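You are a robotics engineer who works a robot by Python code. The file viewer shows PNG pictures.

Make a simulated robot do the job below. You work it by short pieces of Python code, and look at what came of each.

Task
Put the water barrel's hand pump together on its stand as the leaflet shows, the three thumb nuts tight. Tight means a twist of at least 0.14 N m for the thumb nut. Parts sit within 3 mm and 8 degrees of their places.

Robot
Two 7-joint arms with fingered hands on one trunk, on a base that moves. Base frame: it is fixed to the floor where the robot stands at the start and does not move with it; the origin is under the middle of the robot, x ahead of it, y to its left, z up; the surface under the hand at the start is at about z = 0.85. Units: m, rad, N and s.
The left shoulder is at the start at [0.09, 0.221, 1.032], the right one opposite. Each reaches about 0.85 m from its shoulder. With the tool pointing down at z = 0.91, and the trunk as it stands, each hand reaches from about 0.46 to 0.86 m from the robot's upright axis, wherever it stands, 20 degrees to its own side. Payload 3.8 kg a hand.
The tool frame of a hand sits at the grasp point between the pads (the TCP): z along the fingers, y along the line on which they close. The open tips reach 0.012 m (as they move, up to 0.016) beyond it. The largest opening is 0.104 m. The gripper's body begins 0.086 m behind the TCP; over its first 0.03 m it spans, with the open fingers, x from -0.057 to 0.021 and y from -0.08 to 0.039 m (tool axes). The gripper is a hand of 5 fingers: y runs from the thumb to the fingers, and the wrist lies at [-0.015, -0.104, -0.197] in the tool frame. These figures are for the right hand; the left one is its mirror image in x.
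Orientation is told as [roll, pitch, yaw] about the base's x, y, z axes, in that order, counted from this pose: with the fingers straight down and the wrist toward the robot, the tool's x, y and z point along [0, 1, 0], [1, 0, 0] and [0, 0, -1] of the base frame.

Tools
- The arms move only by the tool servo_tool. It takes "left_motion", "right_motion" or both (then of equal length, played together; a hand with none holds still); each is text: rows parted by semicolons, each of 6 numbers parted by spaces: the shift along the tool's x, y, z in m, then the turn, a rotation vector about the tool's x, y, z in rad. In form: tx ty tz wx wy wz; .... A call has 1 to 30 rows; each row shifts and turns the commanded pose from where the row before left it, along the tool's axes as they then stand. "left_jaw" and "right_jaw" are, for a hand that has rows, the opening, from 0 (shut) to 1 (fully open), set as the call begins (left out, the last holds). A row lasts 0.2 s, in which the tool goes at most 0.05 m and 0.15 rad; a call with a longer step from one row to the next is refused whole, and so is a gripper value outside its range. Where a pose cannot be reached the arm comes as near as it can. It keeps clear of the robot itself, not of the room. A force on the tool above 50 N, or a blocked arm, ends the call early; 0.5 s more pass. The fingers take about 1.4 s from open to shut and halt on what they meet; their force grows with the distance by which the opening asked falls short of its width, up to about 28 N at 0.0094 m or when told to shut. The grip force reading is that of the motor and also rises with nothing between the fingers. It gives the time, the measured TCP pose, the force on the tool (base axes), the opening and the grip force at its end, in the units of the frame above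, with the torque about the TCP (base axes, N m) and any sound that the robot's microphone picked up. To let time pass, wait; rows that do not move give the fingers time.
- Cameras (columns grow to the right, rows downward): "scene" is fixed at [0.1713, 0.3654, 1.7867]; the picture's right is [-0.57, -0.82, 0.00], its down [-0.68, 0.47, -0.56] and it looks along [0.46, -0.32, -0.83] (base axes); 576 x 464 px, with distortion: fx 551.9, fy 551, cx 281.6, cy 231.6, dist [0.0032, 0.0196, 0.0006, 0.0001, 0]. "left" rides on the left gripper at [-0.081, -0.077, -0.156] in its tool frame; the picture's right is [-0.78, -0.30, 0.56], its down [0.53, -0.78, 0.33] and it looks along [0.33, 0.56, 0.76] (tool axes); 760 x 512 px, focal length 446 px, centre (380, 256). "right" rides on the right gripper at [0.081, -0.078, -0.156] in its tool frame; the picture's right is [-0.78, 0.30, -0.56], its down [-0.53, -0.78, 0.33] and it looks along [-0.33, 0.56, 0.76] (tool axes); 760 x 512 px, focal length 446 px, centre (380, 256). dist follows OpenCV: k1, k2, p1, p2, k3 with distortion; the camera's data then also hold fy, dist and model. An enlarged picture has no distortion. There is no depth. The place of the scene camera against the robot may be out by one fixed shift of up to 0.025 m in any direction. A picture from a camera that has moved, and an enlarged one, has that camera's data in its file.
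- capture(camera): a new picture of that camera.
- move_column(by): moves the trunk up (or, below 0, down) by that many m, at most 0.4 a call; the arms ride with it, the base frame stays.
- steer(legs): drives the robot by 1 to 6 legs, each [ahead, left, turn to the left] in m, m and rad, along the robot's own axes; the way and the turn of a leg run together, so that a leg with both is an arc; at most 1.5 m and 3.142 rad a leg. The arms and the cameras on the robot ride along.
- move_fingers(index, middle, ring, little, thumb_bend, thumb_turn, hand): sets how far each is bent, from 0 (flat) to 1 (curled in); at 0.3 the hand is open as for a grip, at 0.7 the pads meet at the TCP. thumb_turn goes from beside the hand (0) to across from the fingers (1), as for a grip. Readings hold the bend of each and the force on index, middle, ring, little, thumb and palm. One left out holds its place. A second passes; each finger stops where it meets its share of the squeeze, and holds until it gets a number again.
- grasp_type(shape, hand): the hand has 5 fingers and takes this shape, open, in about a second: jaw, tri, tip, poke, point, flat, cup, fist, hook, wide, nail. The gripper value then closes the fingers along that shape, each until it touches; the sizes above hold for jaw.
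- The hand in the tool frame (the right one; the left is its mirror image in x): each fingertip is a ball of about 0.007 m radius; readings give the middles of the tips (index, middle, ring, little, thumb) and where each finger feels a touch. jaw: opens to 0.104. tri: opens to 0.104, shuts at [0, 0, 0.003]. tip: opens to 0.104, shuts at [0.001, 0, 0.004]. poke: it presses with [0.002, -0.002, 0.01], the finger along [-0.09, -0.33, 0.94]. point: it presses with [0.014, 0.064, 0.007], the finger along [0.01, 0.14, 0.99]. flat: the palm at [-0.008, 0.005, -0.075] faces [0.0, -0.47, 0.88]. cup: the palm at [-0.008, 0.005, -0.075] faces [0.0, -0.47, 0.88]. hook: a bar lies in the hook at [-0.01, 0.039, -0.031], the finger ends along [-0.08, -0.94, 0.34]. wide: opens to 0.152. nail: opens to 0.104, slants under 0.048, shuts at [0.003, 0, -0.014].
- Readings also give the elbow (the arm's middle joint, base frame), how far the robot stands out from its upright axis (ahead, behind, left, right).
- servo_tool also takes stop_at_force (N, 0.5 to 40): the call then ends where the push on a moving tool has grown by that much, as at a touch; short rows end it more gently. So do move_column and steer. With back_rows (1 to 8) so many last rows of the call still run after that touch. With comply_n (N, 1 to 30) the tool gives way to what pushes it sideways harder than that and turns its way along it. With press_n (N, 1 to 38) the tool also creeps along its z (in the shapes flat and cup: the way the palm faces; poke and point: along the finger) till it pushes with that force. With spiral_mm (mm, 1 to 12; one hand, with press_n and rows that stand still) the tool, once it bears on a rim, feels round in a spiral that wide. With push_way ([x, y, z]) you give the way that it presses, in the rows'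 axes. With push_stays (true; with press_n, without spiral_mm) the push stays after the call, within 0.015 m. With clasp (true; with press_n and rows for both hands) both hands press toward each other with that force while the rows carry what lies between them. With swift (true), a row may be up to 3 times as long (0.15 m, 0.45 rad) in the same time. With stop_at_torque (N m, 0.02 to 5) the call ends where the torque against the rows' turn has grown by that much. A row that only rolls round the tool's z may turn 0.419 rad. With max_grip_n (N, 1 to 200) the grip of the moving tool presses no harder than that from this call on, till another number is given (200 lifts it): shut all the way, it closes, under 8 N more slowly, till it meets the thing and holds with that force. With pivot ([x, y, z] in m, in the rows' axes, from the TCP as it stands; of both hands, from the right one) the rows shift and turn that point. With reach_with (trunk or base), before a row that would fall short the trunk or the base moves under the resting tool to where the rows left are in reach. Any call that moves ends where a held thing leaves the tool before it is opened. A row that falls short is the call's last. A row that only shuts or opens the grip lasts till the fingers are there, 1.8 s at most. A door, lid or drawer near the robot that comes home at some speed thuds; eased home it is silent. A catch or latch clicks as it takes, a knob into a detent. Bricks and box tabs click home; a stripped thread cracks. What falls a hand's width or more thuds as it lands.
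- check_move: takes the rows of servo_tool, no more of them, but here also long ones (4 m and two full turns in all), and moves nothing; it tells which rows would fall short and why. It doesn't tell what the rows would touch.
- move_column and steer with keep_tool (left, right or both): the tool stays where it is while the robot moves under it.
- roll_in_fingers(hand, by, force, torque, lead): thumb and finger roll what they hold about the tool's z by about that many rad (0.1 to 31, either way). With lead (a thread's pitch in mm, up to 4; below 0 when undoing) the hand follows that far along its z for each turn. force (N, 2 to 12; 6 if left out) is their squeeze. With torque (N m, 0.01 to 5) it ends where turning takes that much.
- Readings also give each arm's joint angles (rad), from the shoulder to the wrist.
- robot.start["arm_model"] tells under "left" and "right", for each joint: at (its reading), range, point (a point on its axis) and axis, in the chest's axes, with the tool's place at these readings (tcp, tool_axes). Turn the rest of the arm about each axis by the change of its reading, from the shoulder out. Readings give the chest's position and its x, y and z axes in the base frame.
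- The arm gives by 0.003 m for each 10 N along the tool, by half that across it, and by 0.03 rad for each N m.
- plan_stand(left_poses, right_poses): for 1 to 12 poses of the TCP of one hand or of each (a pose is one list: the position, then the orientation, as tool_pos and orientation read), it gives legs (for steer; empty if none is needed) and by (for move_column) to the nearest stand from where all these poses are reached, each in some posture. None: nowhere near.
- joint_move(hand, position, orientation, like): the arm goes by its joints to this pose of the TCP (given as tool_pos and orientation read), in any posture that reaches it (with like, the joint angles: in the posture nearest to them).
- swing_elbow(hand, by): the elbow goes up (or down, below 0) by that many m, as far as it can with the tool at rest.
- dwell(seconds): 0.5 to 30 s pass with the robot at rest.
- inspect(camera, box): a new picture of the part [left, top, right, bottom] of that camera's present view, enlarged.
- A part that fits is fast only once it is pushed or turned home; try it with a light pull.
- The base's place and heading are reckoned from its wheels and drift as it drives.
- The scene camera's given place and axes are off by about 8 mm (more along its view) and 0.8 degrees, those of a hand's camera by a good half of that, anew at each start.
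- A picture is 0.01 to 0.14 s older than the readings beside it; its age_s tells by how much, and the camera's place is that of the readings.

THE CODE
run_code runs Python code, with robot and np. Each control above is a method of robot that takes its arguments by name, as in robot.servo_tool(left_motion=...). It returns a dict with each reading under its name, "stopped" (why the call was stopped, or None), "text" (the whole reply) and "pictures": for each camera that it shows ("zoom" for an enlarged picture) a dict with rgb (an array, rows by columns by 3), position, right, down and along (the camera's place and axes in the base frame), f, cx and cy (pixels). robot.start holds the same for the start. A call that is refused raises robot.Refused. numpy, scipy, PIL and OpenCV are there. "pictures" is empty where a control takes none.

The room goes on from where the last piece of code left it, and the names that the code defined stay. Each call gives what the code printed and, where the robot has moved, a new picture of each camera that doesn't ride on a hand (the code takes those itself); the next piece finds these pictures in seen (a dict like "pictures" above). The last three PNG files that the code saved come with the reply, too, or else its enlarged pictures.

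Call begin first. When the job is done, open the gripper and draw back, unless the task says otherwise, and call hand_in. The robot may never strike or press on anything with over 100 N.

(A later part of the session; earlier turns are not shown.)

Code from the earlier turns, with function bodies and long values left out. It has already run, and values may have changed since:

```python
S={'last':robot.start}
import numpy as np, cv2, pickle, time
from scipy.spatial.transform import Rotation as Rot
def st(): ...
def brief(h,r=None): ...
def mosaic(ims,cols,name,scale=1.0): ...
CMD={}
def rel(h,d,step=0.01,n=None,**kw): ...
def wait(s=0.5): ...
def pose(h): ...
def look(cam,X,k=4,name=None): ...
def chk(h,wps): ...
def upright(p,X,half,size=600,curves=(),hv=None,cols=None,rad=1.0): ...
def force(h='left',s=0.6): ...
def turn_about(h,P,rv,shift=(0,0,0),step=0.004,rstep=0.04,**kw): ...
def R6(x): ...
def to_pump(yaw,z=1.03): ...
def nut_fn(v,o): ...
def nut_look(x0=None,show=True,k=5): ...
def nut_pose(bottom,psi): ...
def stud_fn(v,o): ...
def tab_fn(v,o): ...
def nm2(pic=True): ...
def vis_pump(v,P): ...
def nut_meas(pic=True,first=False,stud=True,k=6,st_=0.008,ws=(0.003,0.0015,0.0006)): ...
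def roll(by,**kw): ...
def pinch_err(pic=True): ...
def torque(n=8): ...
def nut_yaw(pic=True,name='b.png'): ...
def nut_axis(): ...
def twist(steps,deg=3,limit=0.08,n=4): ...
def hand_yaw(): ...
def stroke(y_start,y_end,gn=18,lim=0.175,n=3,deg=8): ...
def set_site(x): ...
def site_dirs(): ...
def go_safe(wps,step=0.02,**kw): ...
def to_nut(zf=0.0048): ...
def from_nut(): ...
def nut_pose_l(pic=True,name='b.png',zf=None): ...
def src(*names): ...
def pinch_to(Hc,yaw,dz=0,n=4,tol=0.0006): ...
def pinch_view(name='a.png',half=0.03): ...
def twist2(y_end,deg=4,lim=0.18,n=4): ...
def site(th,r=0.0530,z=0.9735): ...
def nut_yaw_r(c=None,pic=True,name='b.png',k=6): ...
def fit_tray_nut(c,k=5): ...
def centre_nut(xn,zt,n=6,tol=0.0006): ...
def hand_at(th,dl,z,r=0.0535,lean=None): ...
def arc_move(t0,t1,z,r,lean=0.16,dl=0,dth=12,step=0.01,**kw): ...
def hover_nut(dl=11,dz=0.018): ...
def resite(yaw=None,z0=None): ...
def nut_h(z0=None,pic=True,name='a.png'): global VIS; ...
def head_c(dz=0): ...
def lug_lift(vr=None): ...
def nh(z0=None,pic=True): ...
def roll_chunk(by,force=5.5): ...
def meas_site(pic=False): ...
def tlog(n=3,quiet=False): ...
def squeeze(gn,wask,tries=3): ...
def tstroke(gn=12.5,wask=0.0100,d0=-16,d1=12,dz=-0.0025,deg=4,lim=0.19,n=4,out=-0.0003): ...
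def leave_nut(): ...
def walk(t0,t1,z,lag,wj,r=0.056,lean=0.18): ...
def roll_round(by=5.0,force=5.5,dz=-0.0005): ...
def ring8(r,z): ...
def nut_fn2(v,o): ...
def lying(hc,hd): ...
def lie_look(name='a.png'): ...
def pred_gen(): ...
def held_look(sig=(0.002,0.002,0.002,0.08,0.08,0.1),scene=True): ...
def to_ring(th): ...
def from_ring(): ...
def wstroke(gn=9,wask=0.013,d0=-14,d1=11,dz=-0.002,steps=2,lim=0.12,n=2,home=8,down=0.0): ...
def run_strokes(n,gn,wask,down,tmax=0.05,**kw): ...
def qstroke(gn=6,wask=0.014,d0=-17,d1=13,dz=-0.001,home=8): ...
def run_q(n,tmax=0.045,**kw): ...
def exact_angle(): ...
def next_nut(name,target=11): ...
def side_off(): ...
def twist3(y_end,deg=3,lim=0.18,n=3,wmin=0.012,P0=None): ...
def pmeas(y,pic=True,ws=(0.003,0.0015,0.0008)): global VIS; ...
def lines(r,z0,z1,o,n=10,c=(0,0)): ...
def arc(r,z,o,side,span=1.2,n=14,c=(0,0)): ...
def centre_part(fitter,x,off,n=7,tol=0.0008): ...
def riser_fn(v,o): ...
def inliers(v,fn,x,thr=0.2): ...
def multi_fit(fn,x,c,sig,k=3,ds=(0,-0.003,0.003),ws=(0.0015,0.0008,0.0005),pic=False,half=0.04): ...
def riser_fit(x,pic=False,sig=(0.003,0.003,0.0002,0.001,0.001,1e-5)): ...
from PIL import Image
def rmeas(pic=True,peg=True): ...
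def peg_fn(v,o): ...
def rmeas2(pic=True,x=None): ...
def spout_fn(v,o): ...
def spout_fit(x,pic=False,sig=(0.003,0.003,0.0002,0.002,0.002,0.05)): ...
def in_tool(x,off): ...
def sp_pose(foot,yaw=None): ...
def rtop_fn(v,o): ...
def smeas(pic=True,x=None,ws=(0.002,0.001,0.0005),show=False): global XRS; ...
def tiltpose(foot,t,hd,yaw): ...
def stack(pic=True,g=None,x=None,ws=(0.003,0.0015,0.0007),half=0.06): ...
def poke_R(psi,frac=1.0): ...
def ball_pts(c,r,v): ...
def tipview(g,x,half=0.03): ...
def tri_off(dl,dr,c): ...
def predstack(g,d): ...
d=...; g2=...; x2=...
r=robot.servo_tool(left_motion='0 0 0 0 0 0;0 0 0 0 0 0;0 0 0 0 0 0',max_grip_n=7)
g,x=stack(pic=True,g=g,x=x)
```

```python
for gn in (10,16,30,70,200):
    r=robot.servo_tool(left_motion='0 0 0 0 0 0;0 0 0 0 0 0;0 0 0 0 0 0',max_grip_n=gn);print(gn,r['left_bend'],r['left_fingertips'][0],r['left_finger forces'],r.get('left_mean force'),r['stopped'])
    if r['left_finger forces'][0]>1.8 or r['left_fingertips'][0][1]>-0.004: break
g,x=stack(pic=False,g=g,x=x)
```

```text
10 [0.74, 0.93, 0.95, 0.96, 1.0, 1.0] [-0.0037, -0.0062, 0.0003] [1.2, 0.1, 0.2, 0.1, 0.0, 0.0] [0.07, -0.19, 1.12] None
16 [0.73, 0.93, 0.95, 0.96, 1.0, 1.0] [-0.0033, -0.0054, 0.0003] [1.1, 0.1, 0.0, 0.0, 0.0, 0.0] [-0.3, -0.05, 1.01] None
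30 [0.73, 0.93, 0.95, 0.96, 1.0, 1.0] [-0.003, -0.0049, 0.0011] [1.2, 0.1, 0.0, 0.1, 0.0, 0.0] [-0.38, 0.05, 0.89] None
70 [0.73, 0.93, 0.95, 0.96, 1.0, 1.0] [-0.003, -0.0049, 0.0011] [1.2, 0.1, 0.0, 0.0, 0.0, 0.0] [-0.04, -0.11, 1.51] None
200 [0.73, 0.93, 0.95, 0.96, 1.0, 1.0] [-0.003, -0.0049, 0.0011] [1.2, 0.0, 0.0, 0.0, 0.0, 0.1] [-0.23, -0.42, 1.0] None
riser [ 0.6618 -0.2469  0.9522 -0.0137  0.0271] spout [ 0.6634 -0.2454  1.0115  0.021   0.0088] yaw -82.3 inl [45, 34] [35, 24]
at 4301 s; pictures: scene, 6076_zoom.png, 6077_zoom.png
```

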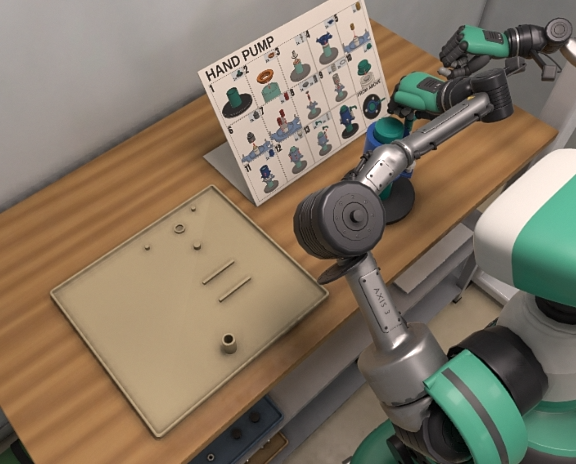

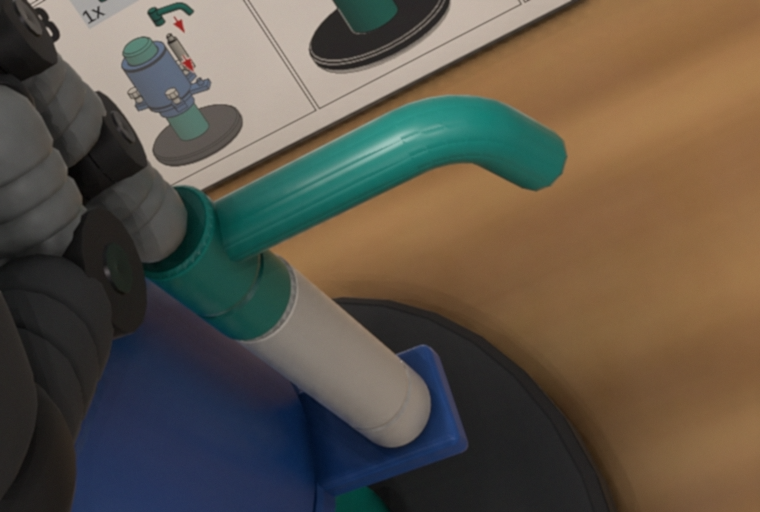

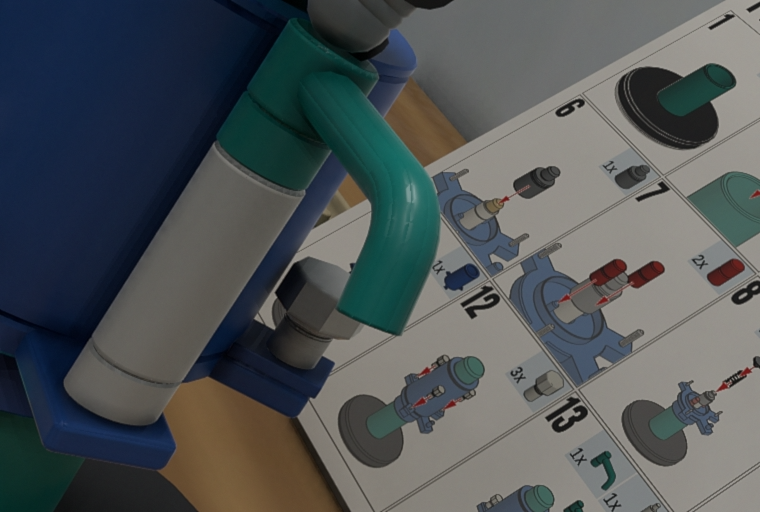

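```python
def ballw():
    r=wait();p,R=pose('left');t=np.array(r['left_fingertips'][0]);return p+R@t,t,r
R=CMD['left'][1];bc,t,r=ballw();ax=np.cross(R@np.array([0,-0.5,0.87]),[0,0,-1.]);ax/=np.linalg.norm(ax);print(ax,R.T@[0,0,-1.])
ax=R[:,0]*np.sign(R[:,0]@ax);ax[2]=0;ax/=np.linalg.norm(ax)
Q=Rot.from_rotvec(ax*0.32).as_matrix();print((Q@R).T@[0,0,-1.],chk('left',[(bc+Q@(CMD['left'][0]-bc),Q@R),(bc+Q@(CMD['left'][0]-bc)+[-0.006,0,-0.008],Q@R)]))
def fixtilt(dz=0.0,gain=0.8):
    global g,x
    t=0.65*g[3:5]+0.35*x[3:5];d=np.array([-t[1]*0.088*gain,t[0]*0.088*gain,dz]);r=rel('left',d,step=0.001,stop_at_force=4);wait();g,x=stack(pic=False,g=g,x=x)
for i in range(2):
    bc,t,r=ballw();turn_about('left',bc,ax*0.08,rstep=0.02);bc,t,r=ballw();print('tip',np.round(t*1000,1),r['left_bend'][0],r['left_finger forces'][0],r['left_mean force'])
    g,x=stack(pic=False,g=g,x=x)
    if np.linalg.norm(g[3:5])>0.02: fixtilt()
e=tipview(g,x)
```

```text
[ 0.3603 -0.9328  0.    ] [ 0.0667 -0.2542  0.9649]
[ 0.0633 -0.5455  0.8357] every row is in reach
tip [-1.7 -1.1  2.7] 0.71 1.1 [-0.06, 0.07, 1.8]
riser [ 0.6625 -0.2467  0.9529 -0.0164  0.0748] spout [ 0.6616 -0.249   1.0121 -0.0468  0.0884] yaw -85.5 inl [21, 30] [34, 22]
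riser [ 0.6621 -0.2471  0.9524 -0.0033  0.0761] spout [ 0.6641 -0.2477  1.0126 -0.0379  0.0732] yaw -85.6 inl [33, 21] [28, 24]
tip [-1.1 -0.3  2.9] 0.71 1.1 [-0.09, 0.05, 1.17]
riser [ 0.6619 -0.2474  0.9522  0.0002  0.0386] spout [ 0.6641 -0.2468  1.011   0.0306  0.0274] yaw -82.3 inl [37, 34] [33, 24]
riser [ 0.6621 -0.2473  0.9521 -0.0084 -0.0042] spout [ 0.6615 -0.2466  1.0109  0.0007 -0.0124] yaw -82.4 inl [36, 38] [33, 24]
ball - top [0.3 2.  2.7] tip in tool [-3.  -3.4  2.8] F [0.43, -0.72, 1.68] ff [1.8, 0.0, 0.0, 0.0, 0.0, 0.0]
at 4310 s; pictures: scene, b.png
```

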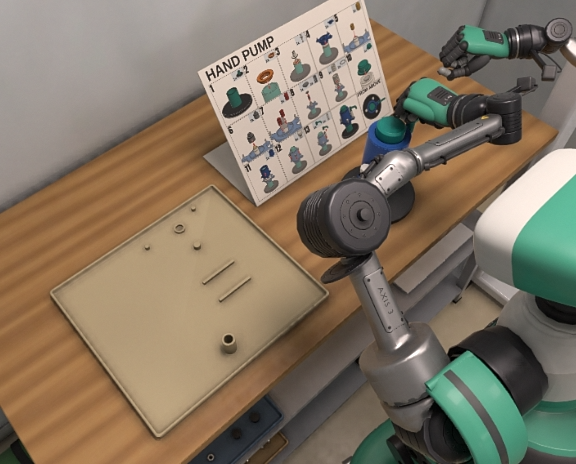

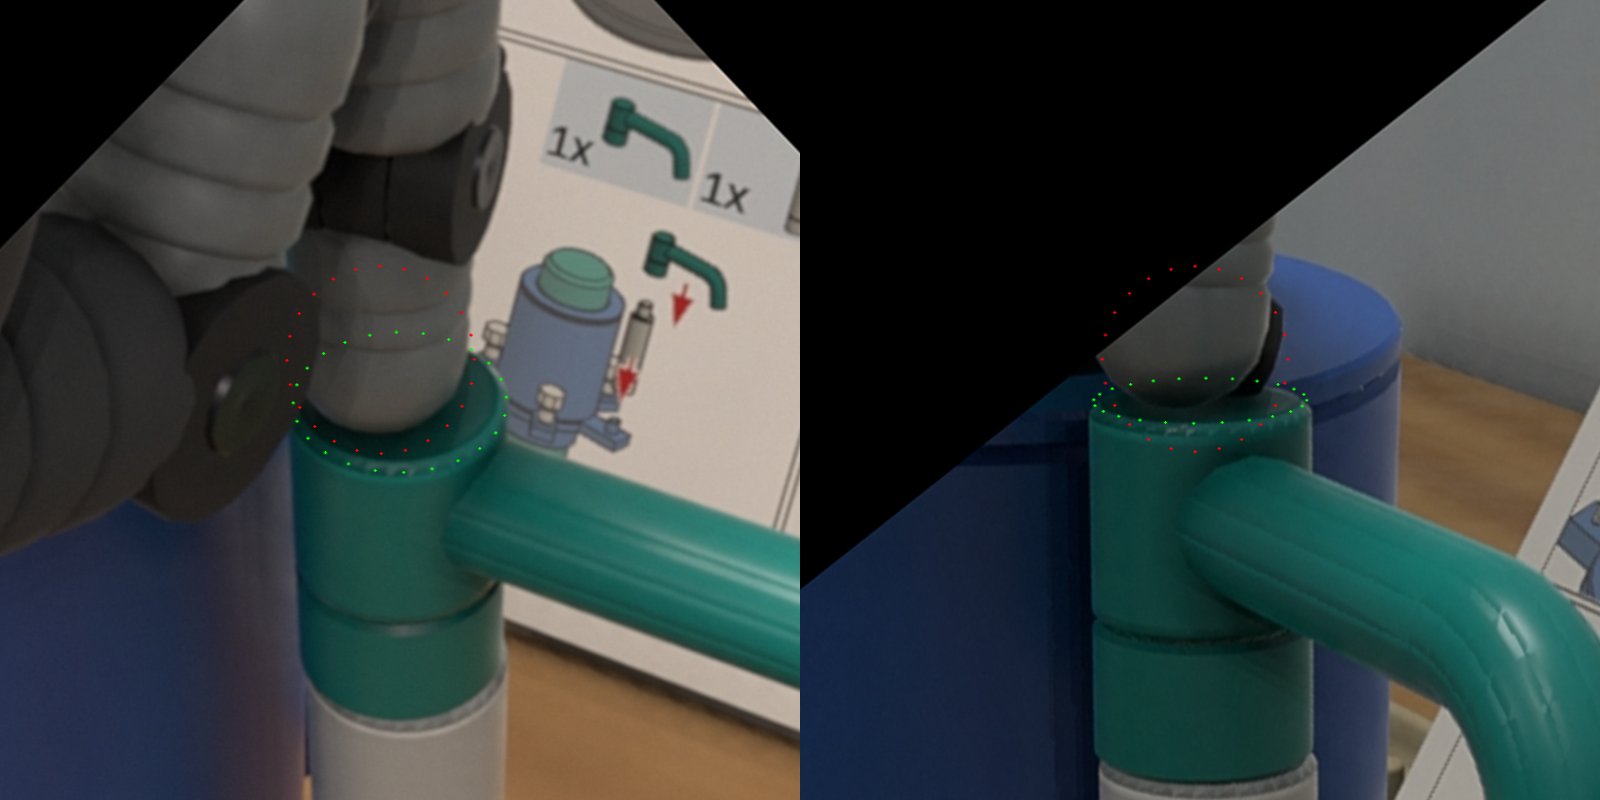

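```python
for i in range(2):
    bc,t,r=ballw();turn_about('left',bc,ax*0.07,shift=[-0.001,0,0.0003],rstep=0.02);bc,t,r=ballw();print('tip',np.round(t*1000,1),r['left_bend'][0],r['left_finger forces'][0],r['left_mean force'])
    g,x=stack(pic=False,g=g,x=x)
    if np.linalg.norm(g[3:5])>0.02: fixtilt()
e=tipview(g,x);print(brief('left'),st()['left_elbow'])
```

```text
tip [-3.7 -7.4 -0.5] 0.74 1.1 [0.02, -0.16, 1.02]
riser [ 0.6621 -0.2474  0.9513  0.0185 -0.0726] spout [ 0.6575 -0.248   1.0105  0.0265 -0.0801] yaw -72.0 inl [31, 25] [34, 23]
riser [ 0.6609 -0.2478  0.9511  0.0126 -0.0377] spout [ 0.6586 -0.2485  1.0104 -0.0144 -0.0184] yaw -83.2 inl [48, 18] [31, 6]
tip [-3.4 -6.7 -1.2] 0.74 1.1 [0.01, 0.24, 1.21]
riser [ 0.6611 -0.2478  0.9511  0.0007 -0.0221] spout [ 0.6594 -0.2478  1.0103 -0.0316 -0.0163] yaw -86.7 inl [36, 35] [28, 24]
riser [ 0.6612 -0.2475  0.9511  0.0106  0.0018] spout [ 0.6609 -0.2479  1.01   -0.0247  0.0099] yaw -87.3 inl [40, 30] [28, 24]
ball - top [-0.1  1.5  4.8] tip in tool [-3.8 -6.3  0.6] F [-0.07, -0.2, 1.22] ff [1.2, 0.1, 0.0, 0.1, 0.0, 0.0]
left pos [ 0.6663 -0.2431  1.0458] rpy [-0.079 -0.554  0.147] F [0.8, -0.5, 1.2] T [-0.04, -0.01, 0.01] w 0.0000 grip 0.1 ff [1.2, 0.1, 0.0, 0.1, 0.0, 0.0] stop=None [0.4626, 0.0832, 1.2122]
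at 4319 s; pictures: scene, b.png
```

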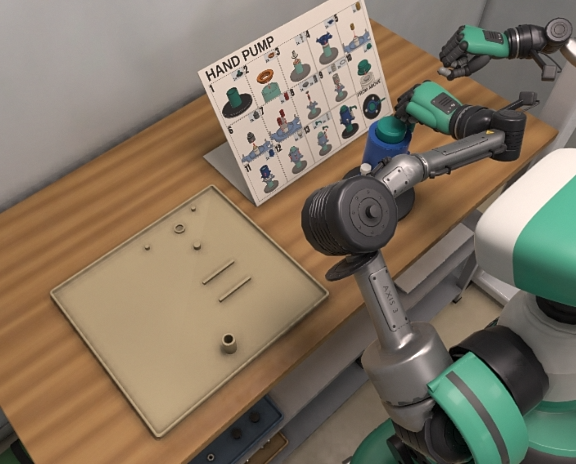

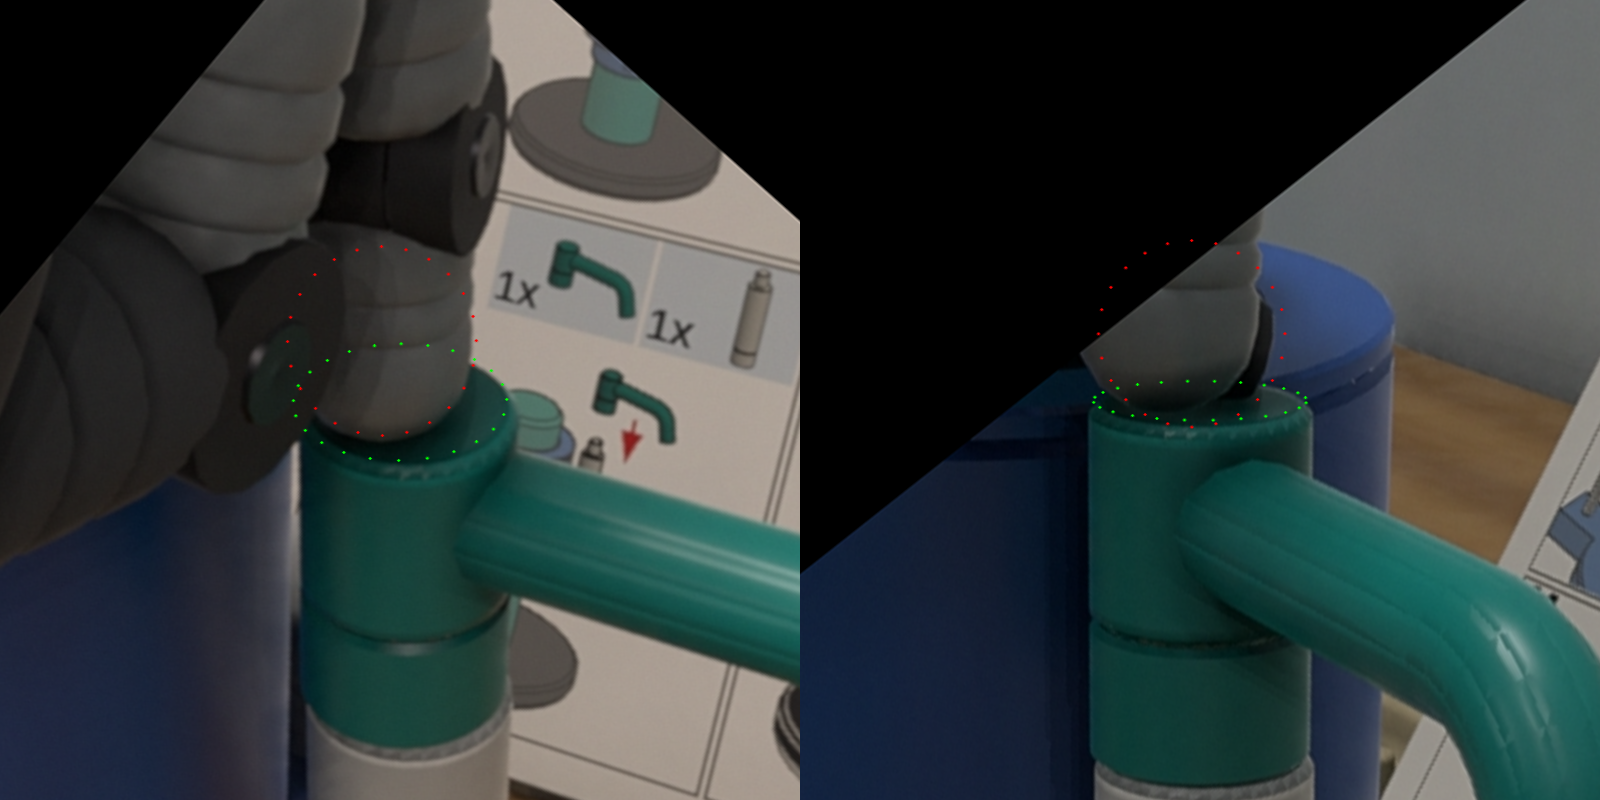

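```python
for i in range(4):
    r=rel('left',[0,0,-0.001],step=0.0005,stop_at_force=4);bc,t,r2=ballw();print('z %.4f'%pose('left')[0][2],'tip',np.round(t*1000,1),r2['left_bend'][0],r2['left_finger forces'][0],r2['left_mean force'],r['stopped'])
    g,x=stack(pic=False,g=g,x=x)
    if t[1]<-0.0105 or np.linalg.norm(g[3:5])>0.045: break
e=tipview(g,x)
```

```text
z 1.0458 tip [-4.2 -8.  -0.7] 0.74 1.2 [-0.3, -0.4, 1.19] None
riser [ 0.6614 -0.2473  0.9516  0.0133 -0.015 ] spout [ 0.6601 -0.2481  1.0093 -0.0279 -0.007 ] yaw -87.5 inl [36, 28] [30, 22]
  >> heard : snap
z 1.0444 tip [-2.6 -6.1 -0.6] 0.74 3.0 [-0.35, -0.54, 2.77] None
riser [ 0.6615 -0.2477  0.9512 -0.0011 -0.0126] spout [ 0.6606 -0.2481  1.0091 -0.0483 -0.0028] yaw -87.8 inl [32, 33] [26, 24]
z 1.0439 tip [-3.7 -7.  -0.3] 0.74 1.9 [0.19, -0.32, 2.13] None
riser [ 0.6618 -0.2492  0.9506 -0.0089 -0.0257] spout [ 0.6602 -0.2491  1.0075 -0.043  -0.0151] yaw -84.6 inl [37, 36] [25, 24]
z 1.0442 tip [-3.7 -7.  -0.3] 0.74 4.3 [0.09, -1.55, 4.06] None
riser [ 0.6618 -0.2494  0.9501 -0.0166 -0.0237] spout [ 0.6599 -0.2501  1.0076 -0.1219  0.0065] yaw -90.8 inl [37, 32] [26, 24]
ball - top [-0.8  1.8  6.2] tip in tool [-3.7 -7.  -0.3] F [-0.01, -0.96, 4.52] ff [4.4, 0.0, 0.0, 0.0, 0.0, 0.0]
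at 4325 s; pictures: scene, b.png
```

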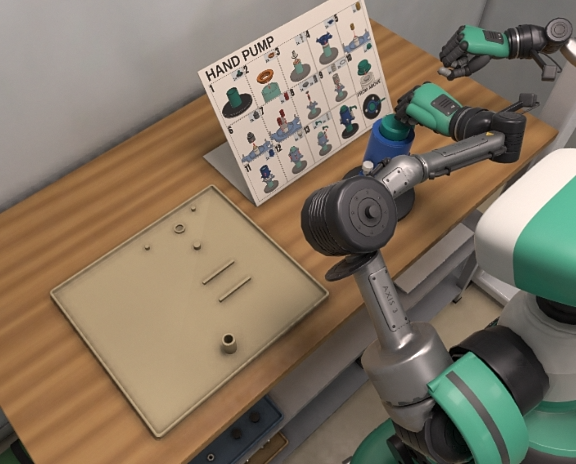

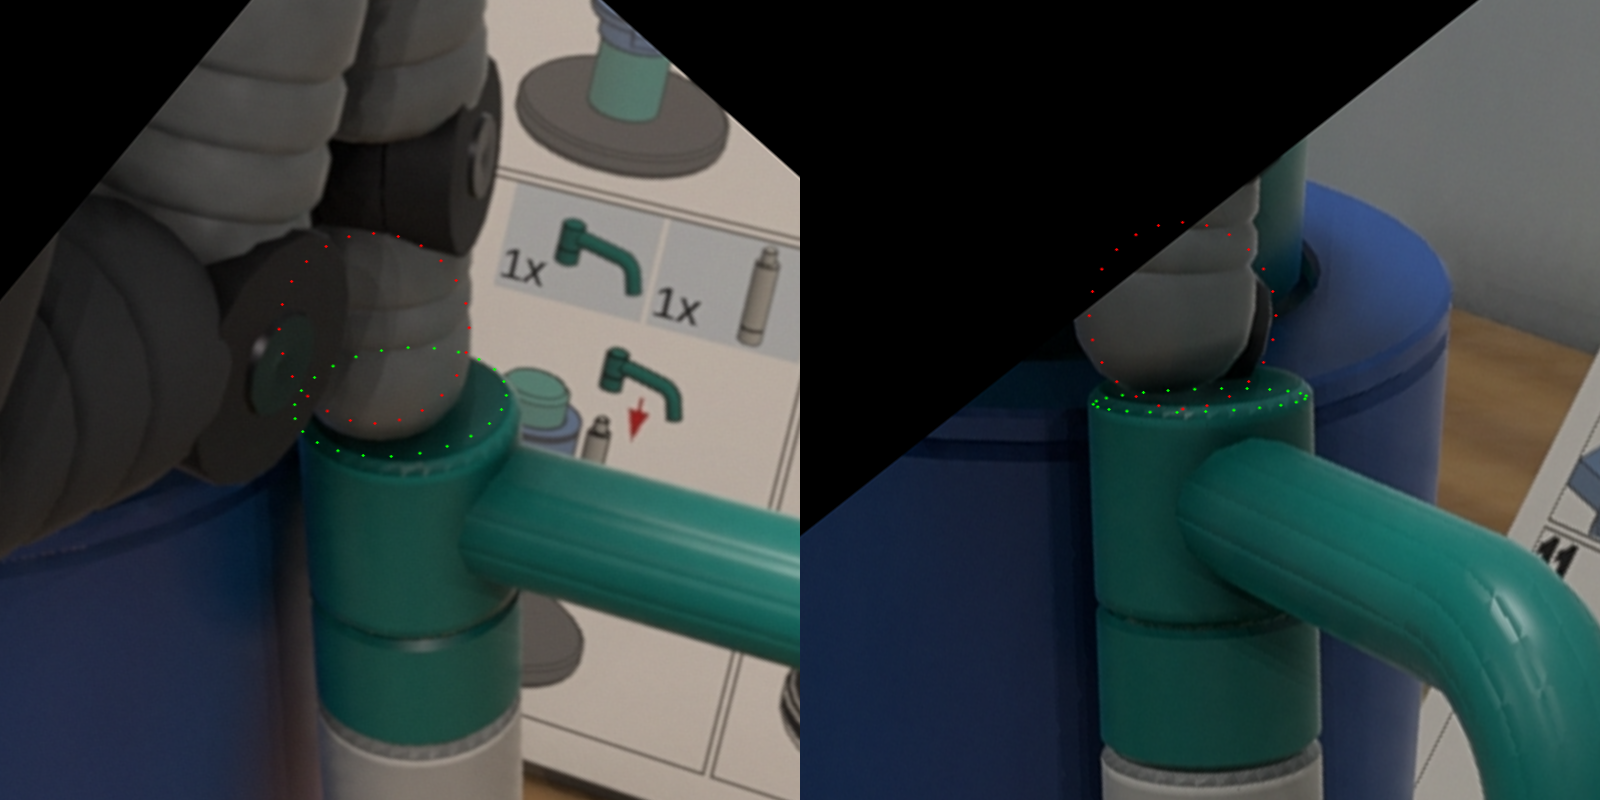

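```python
a=robot.capture(camera='right')['pictures']['right']['rgb'];b=robot.capture(camera='left')['pictures']['left']['rgb']
Image.fromarray(np.hstack([b,a])).save('a.png')
c=np.array([0.66,-0.225,0.975]);vr=look('right',c,2);vl=look('left',c,2)
mosaic([upright(vl,c,0.09,900),upright(vr,c,0.09,900)],2,'b.png')
```

```text
at 4327 s; pictures: a.png, b.png
```

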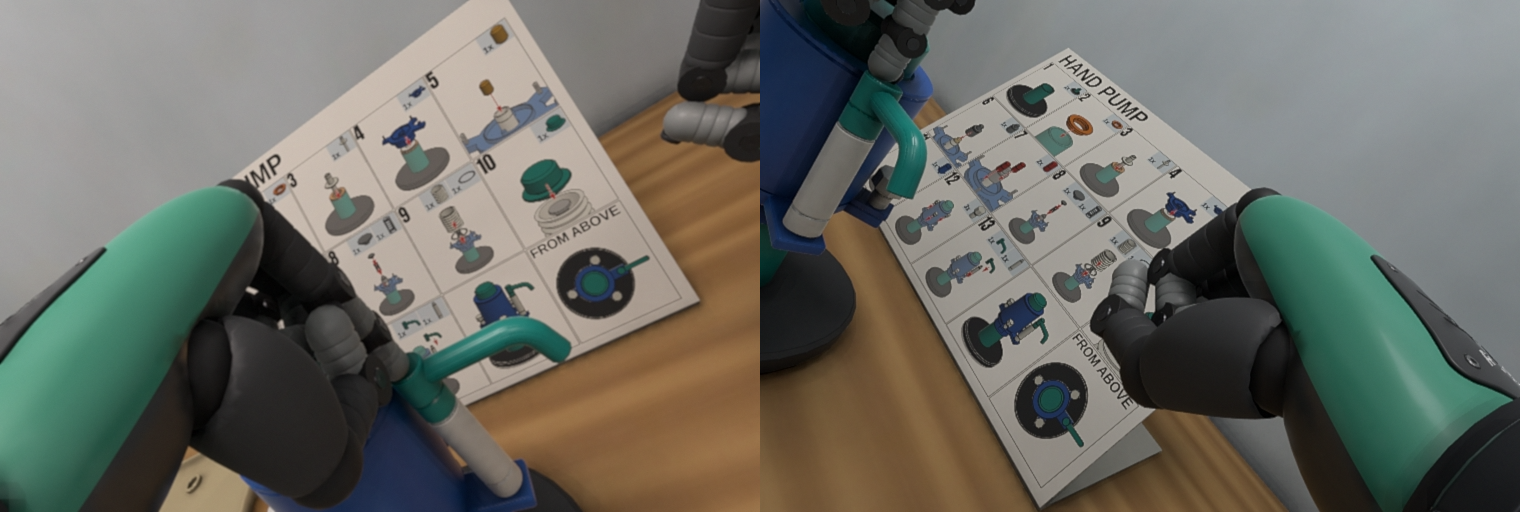

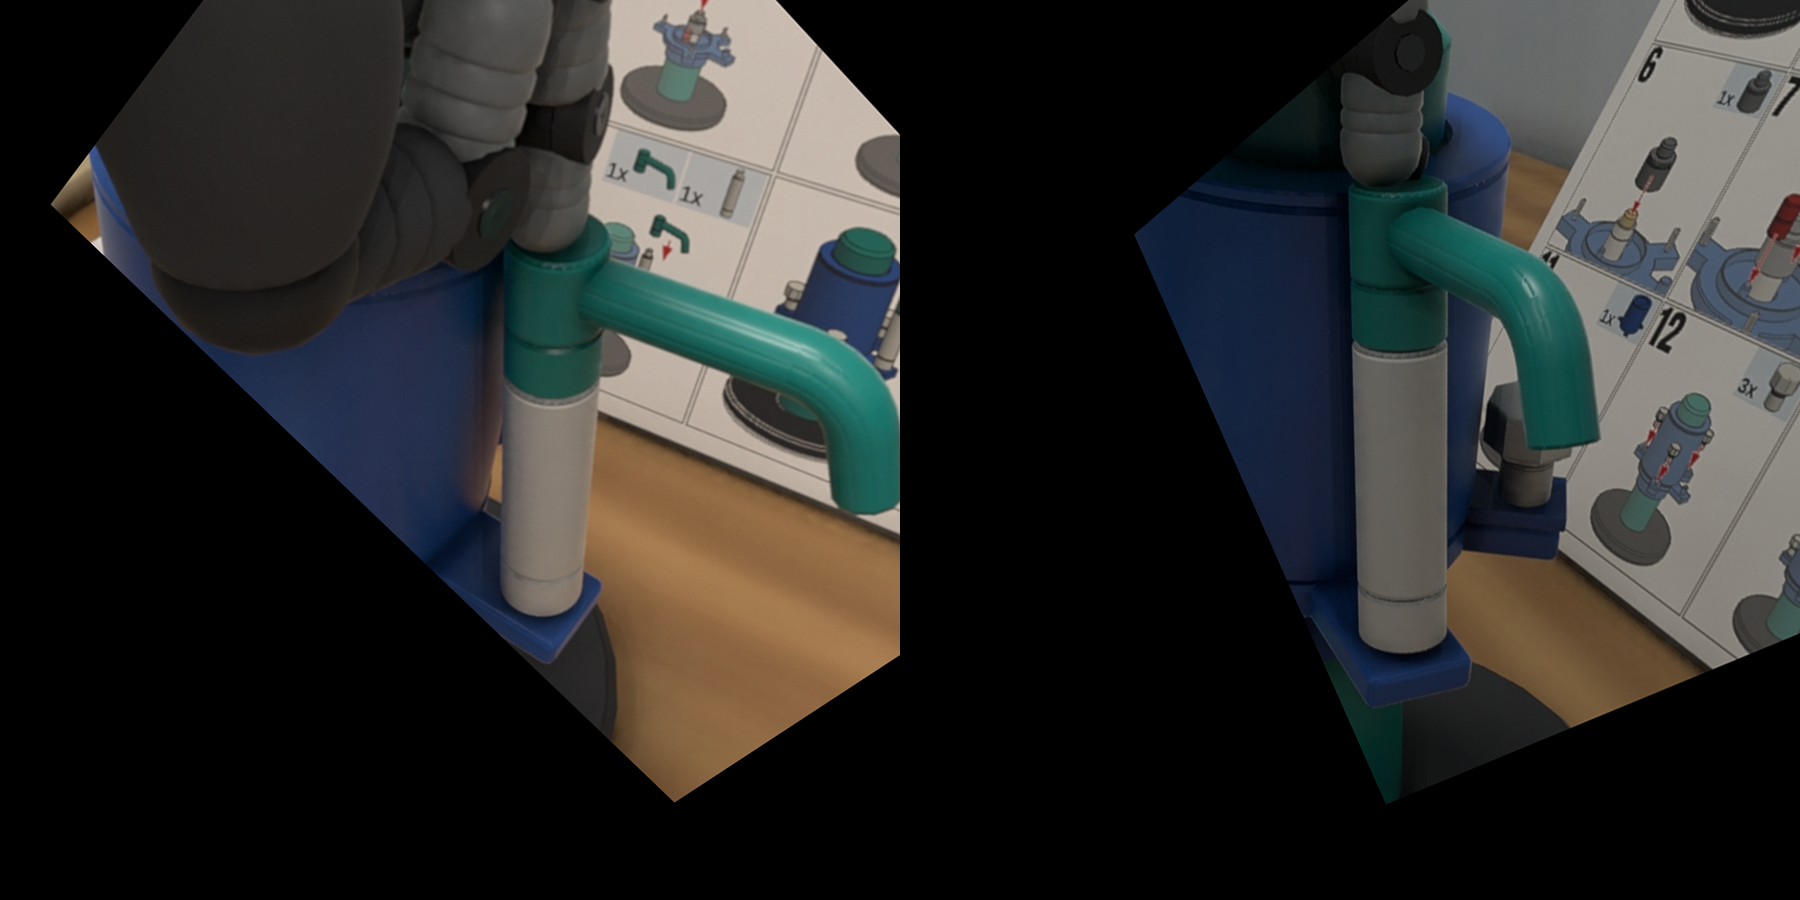

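```python
for i in range(6):
    r=rel('left',[0,0,0.0008],step=0.0004);bc,t,r2=ballw();print('z %.4f'%pose('left')[0][2],'tip',np.round(t*1000,1),r2['left_bend'][0],r2['left_finger forces'][0],r2['left_mean force'],r['stopped'])
    if r2['left_finger forces'][0]<1.35: break
g=np.r_[0.6615,-0.2475,0.951,0,0,0];x=np.r_[0.661,-0.2478,1.010,0,0,np.radians(-84)]
g,x=stack(pic=True,g=g,x=x)
c=np.array([0.66,-0.225,0.975]);vr=look('right',c,2);vl=look('left',c,2)
mosaic([upright(vl,c,0.09,900),upright(vr,c,0.09,900)],2,'b.png')
```

```text
z 1.0440 tip [-4.3 -6.9  0.1] 0.74 1.5 [0.21, -0.1, 1.66] None
z 1.0429 tip [-3.4 -7.4 -1. ] 0.74 1.2 [0.13, -0.37, 1.66] None
riser [ 0.6613 -0.249   0.9501 -0.0039 -0.0071] spout [ 0.6608 -0.2491  1.0081 -0.0318 -0.0031] yaw -87.4 inl [32, 32] [29, 24]
at 4330 s; pictures: scene, a.png, b.png
```

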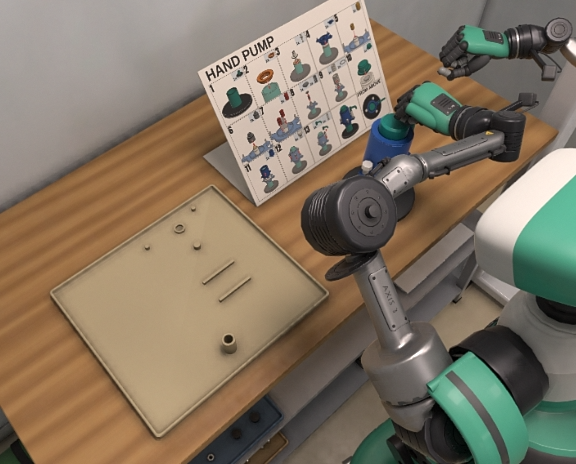

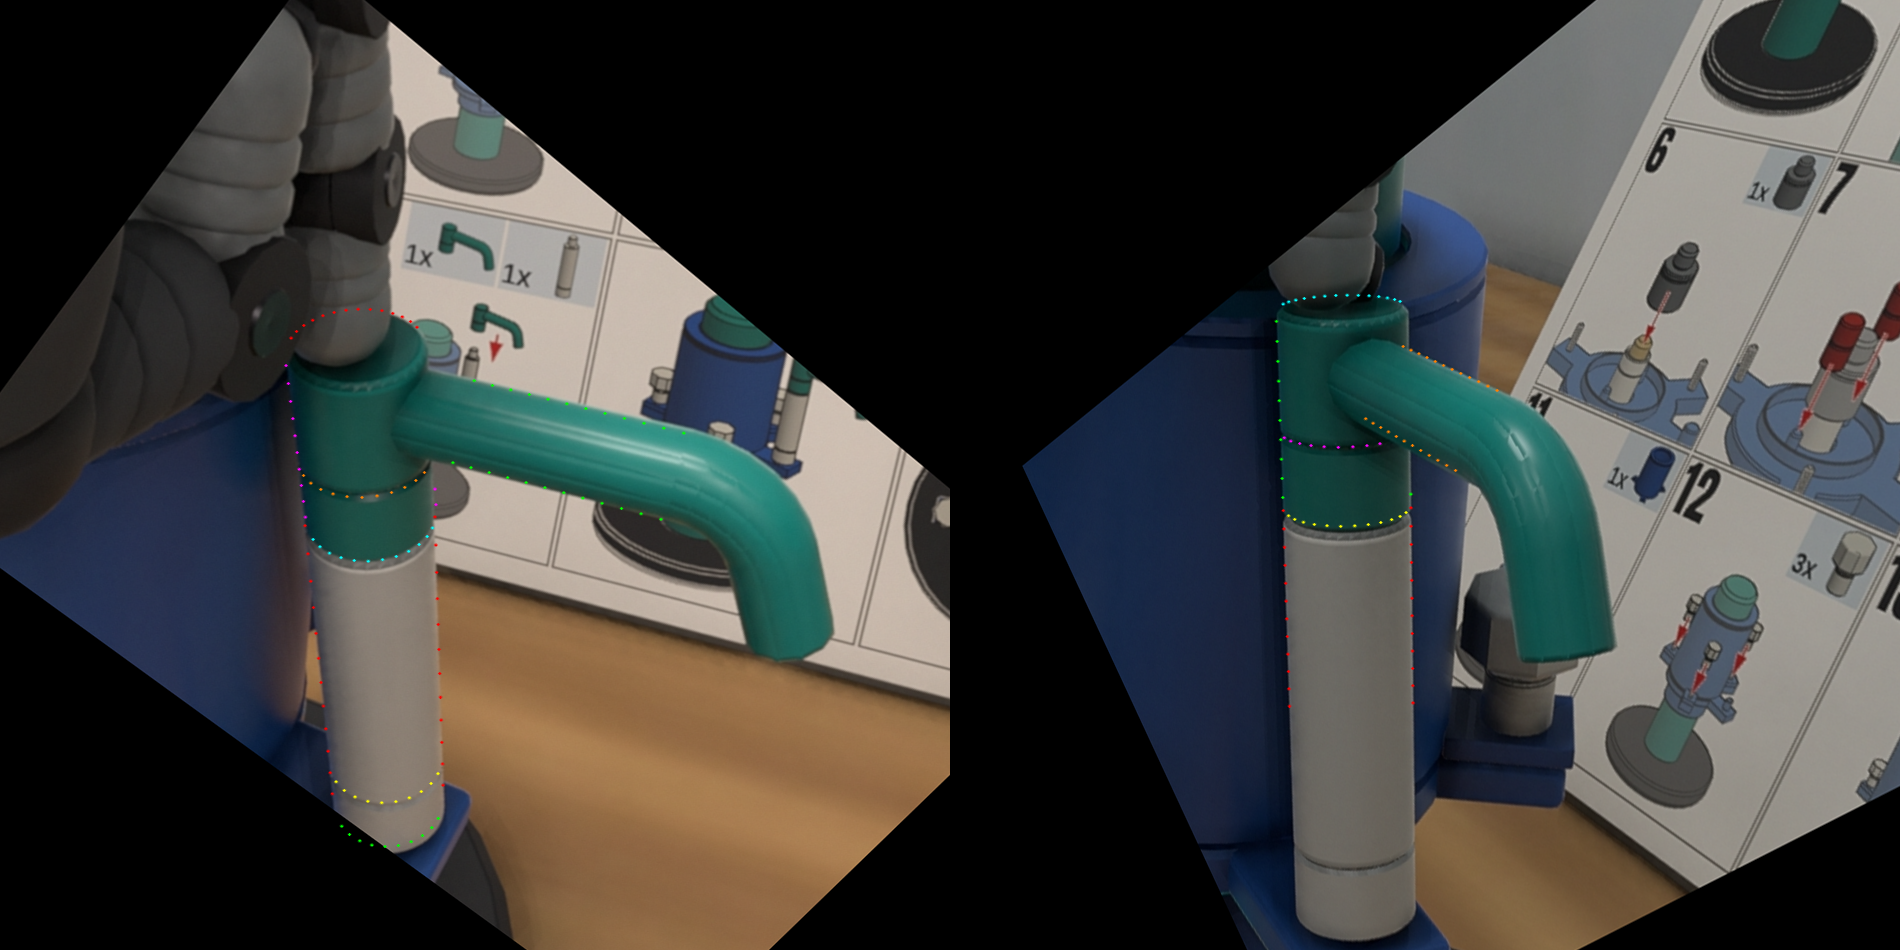

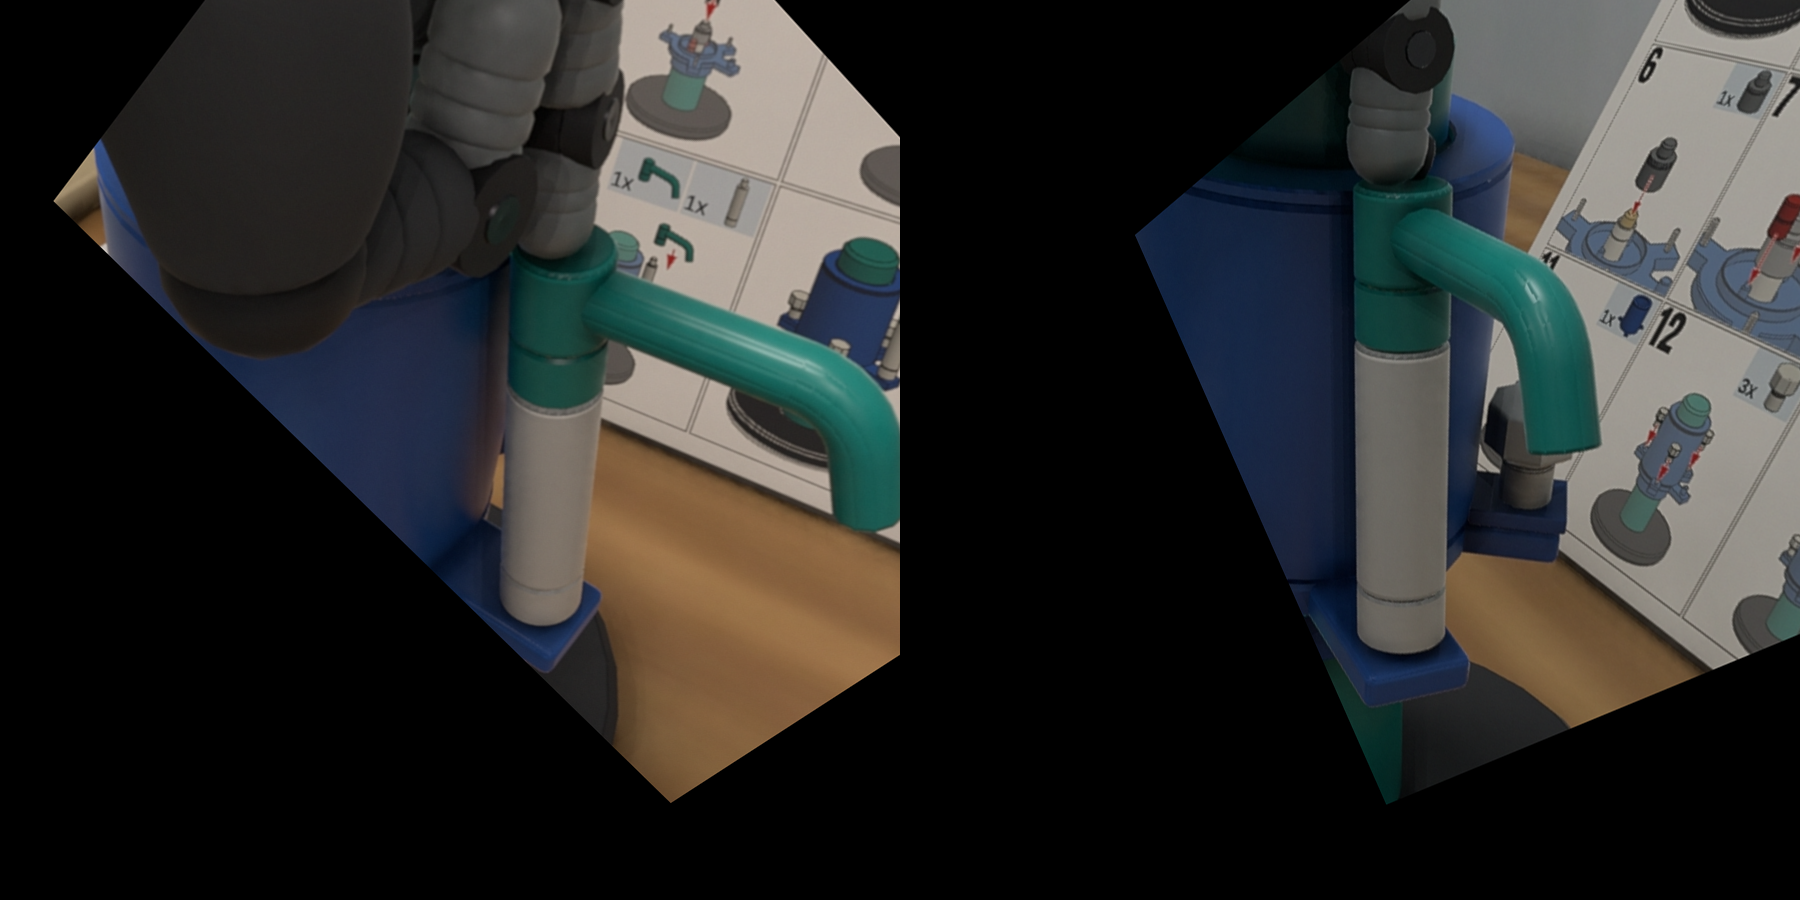

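```python
def hous_edge(pic=True):
    c=np.array([0.66,-0.225,0.975]);vr=look('right',c,2);vr['dv']=S['dvr3'].copy();return upright(vr,c,0.09,640)
ims=[]
for i in range(6):
    r=rel('left',[0,0,0.001],step=0.0005);bc,t,r2=ballw();print('z %.4f'%pose('left')[0][2],'tip',np.round(t*1000,1),r2['left_bend'][0],r2['left_finger forces'],r2['left_mean force'],r['stopped'])
    ims.append(hous_edge())
    if r2['left_finger forces'][0]<0.7: break
mosaic(ims,3,'b.png')
```

```text
z 1.0441 tip [-4.2 -6.9 -0.6] 0.74 [1.3, 0.0, 0.0, 0.1, 0.0, 0.1] [-0.2, -0.15, 1.18] None
z 1.0458 tip [-4.2 -7.9 -0.5] 0.74 [1.1, 0.1, 0.0, 0.1, 0.1, 0.0] [-0.05, -0.56, 1.28] None
z 1.0471 tip [-4.1 -6.7 -0.8] 0.74 [1.1, 0.1, 0.1, 0.0, 0.0, 0.0] [-0.03, -0.2, 0.66] None
z 1.0470 tip [-3.6 -8.1 -0.2] 0.74 [1.1, 0.0, 0.0, 0.1, 0.0, 0.0] [-0.07, 0.01, 1.09] None
z 1.0478 tip [-2.  -0.5  3.6] 0.71 [0.0, 0.1, 0.0, 0.0, 0.1, 0.0] [0.18, -0.22, 0.05] None
at 4337 s; pictures: scene, b.png
```

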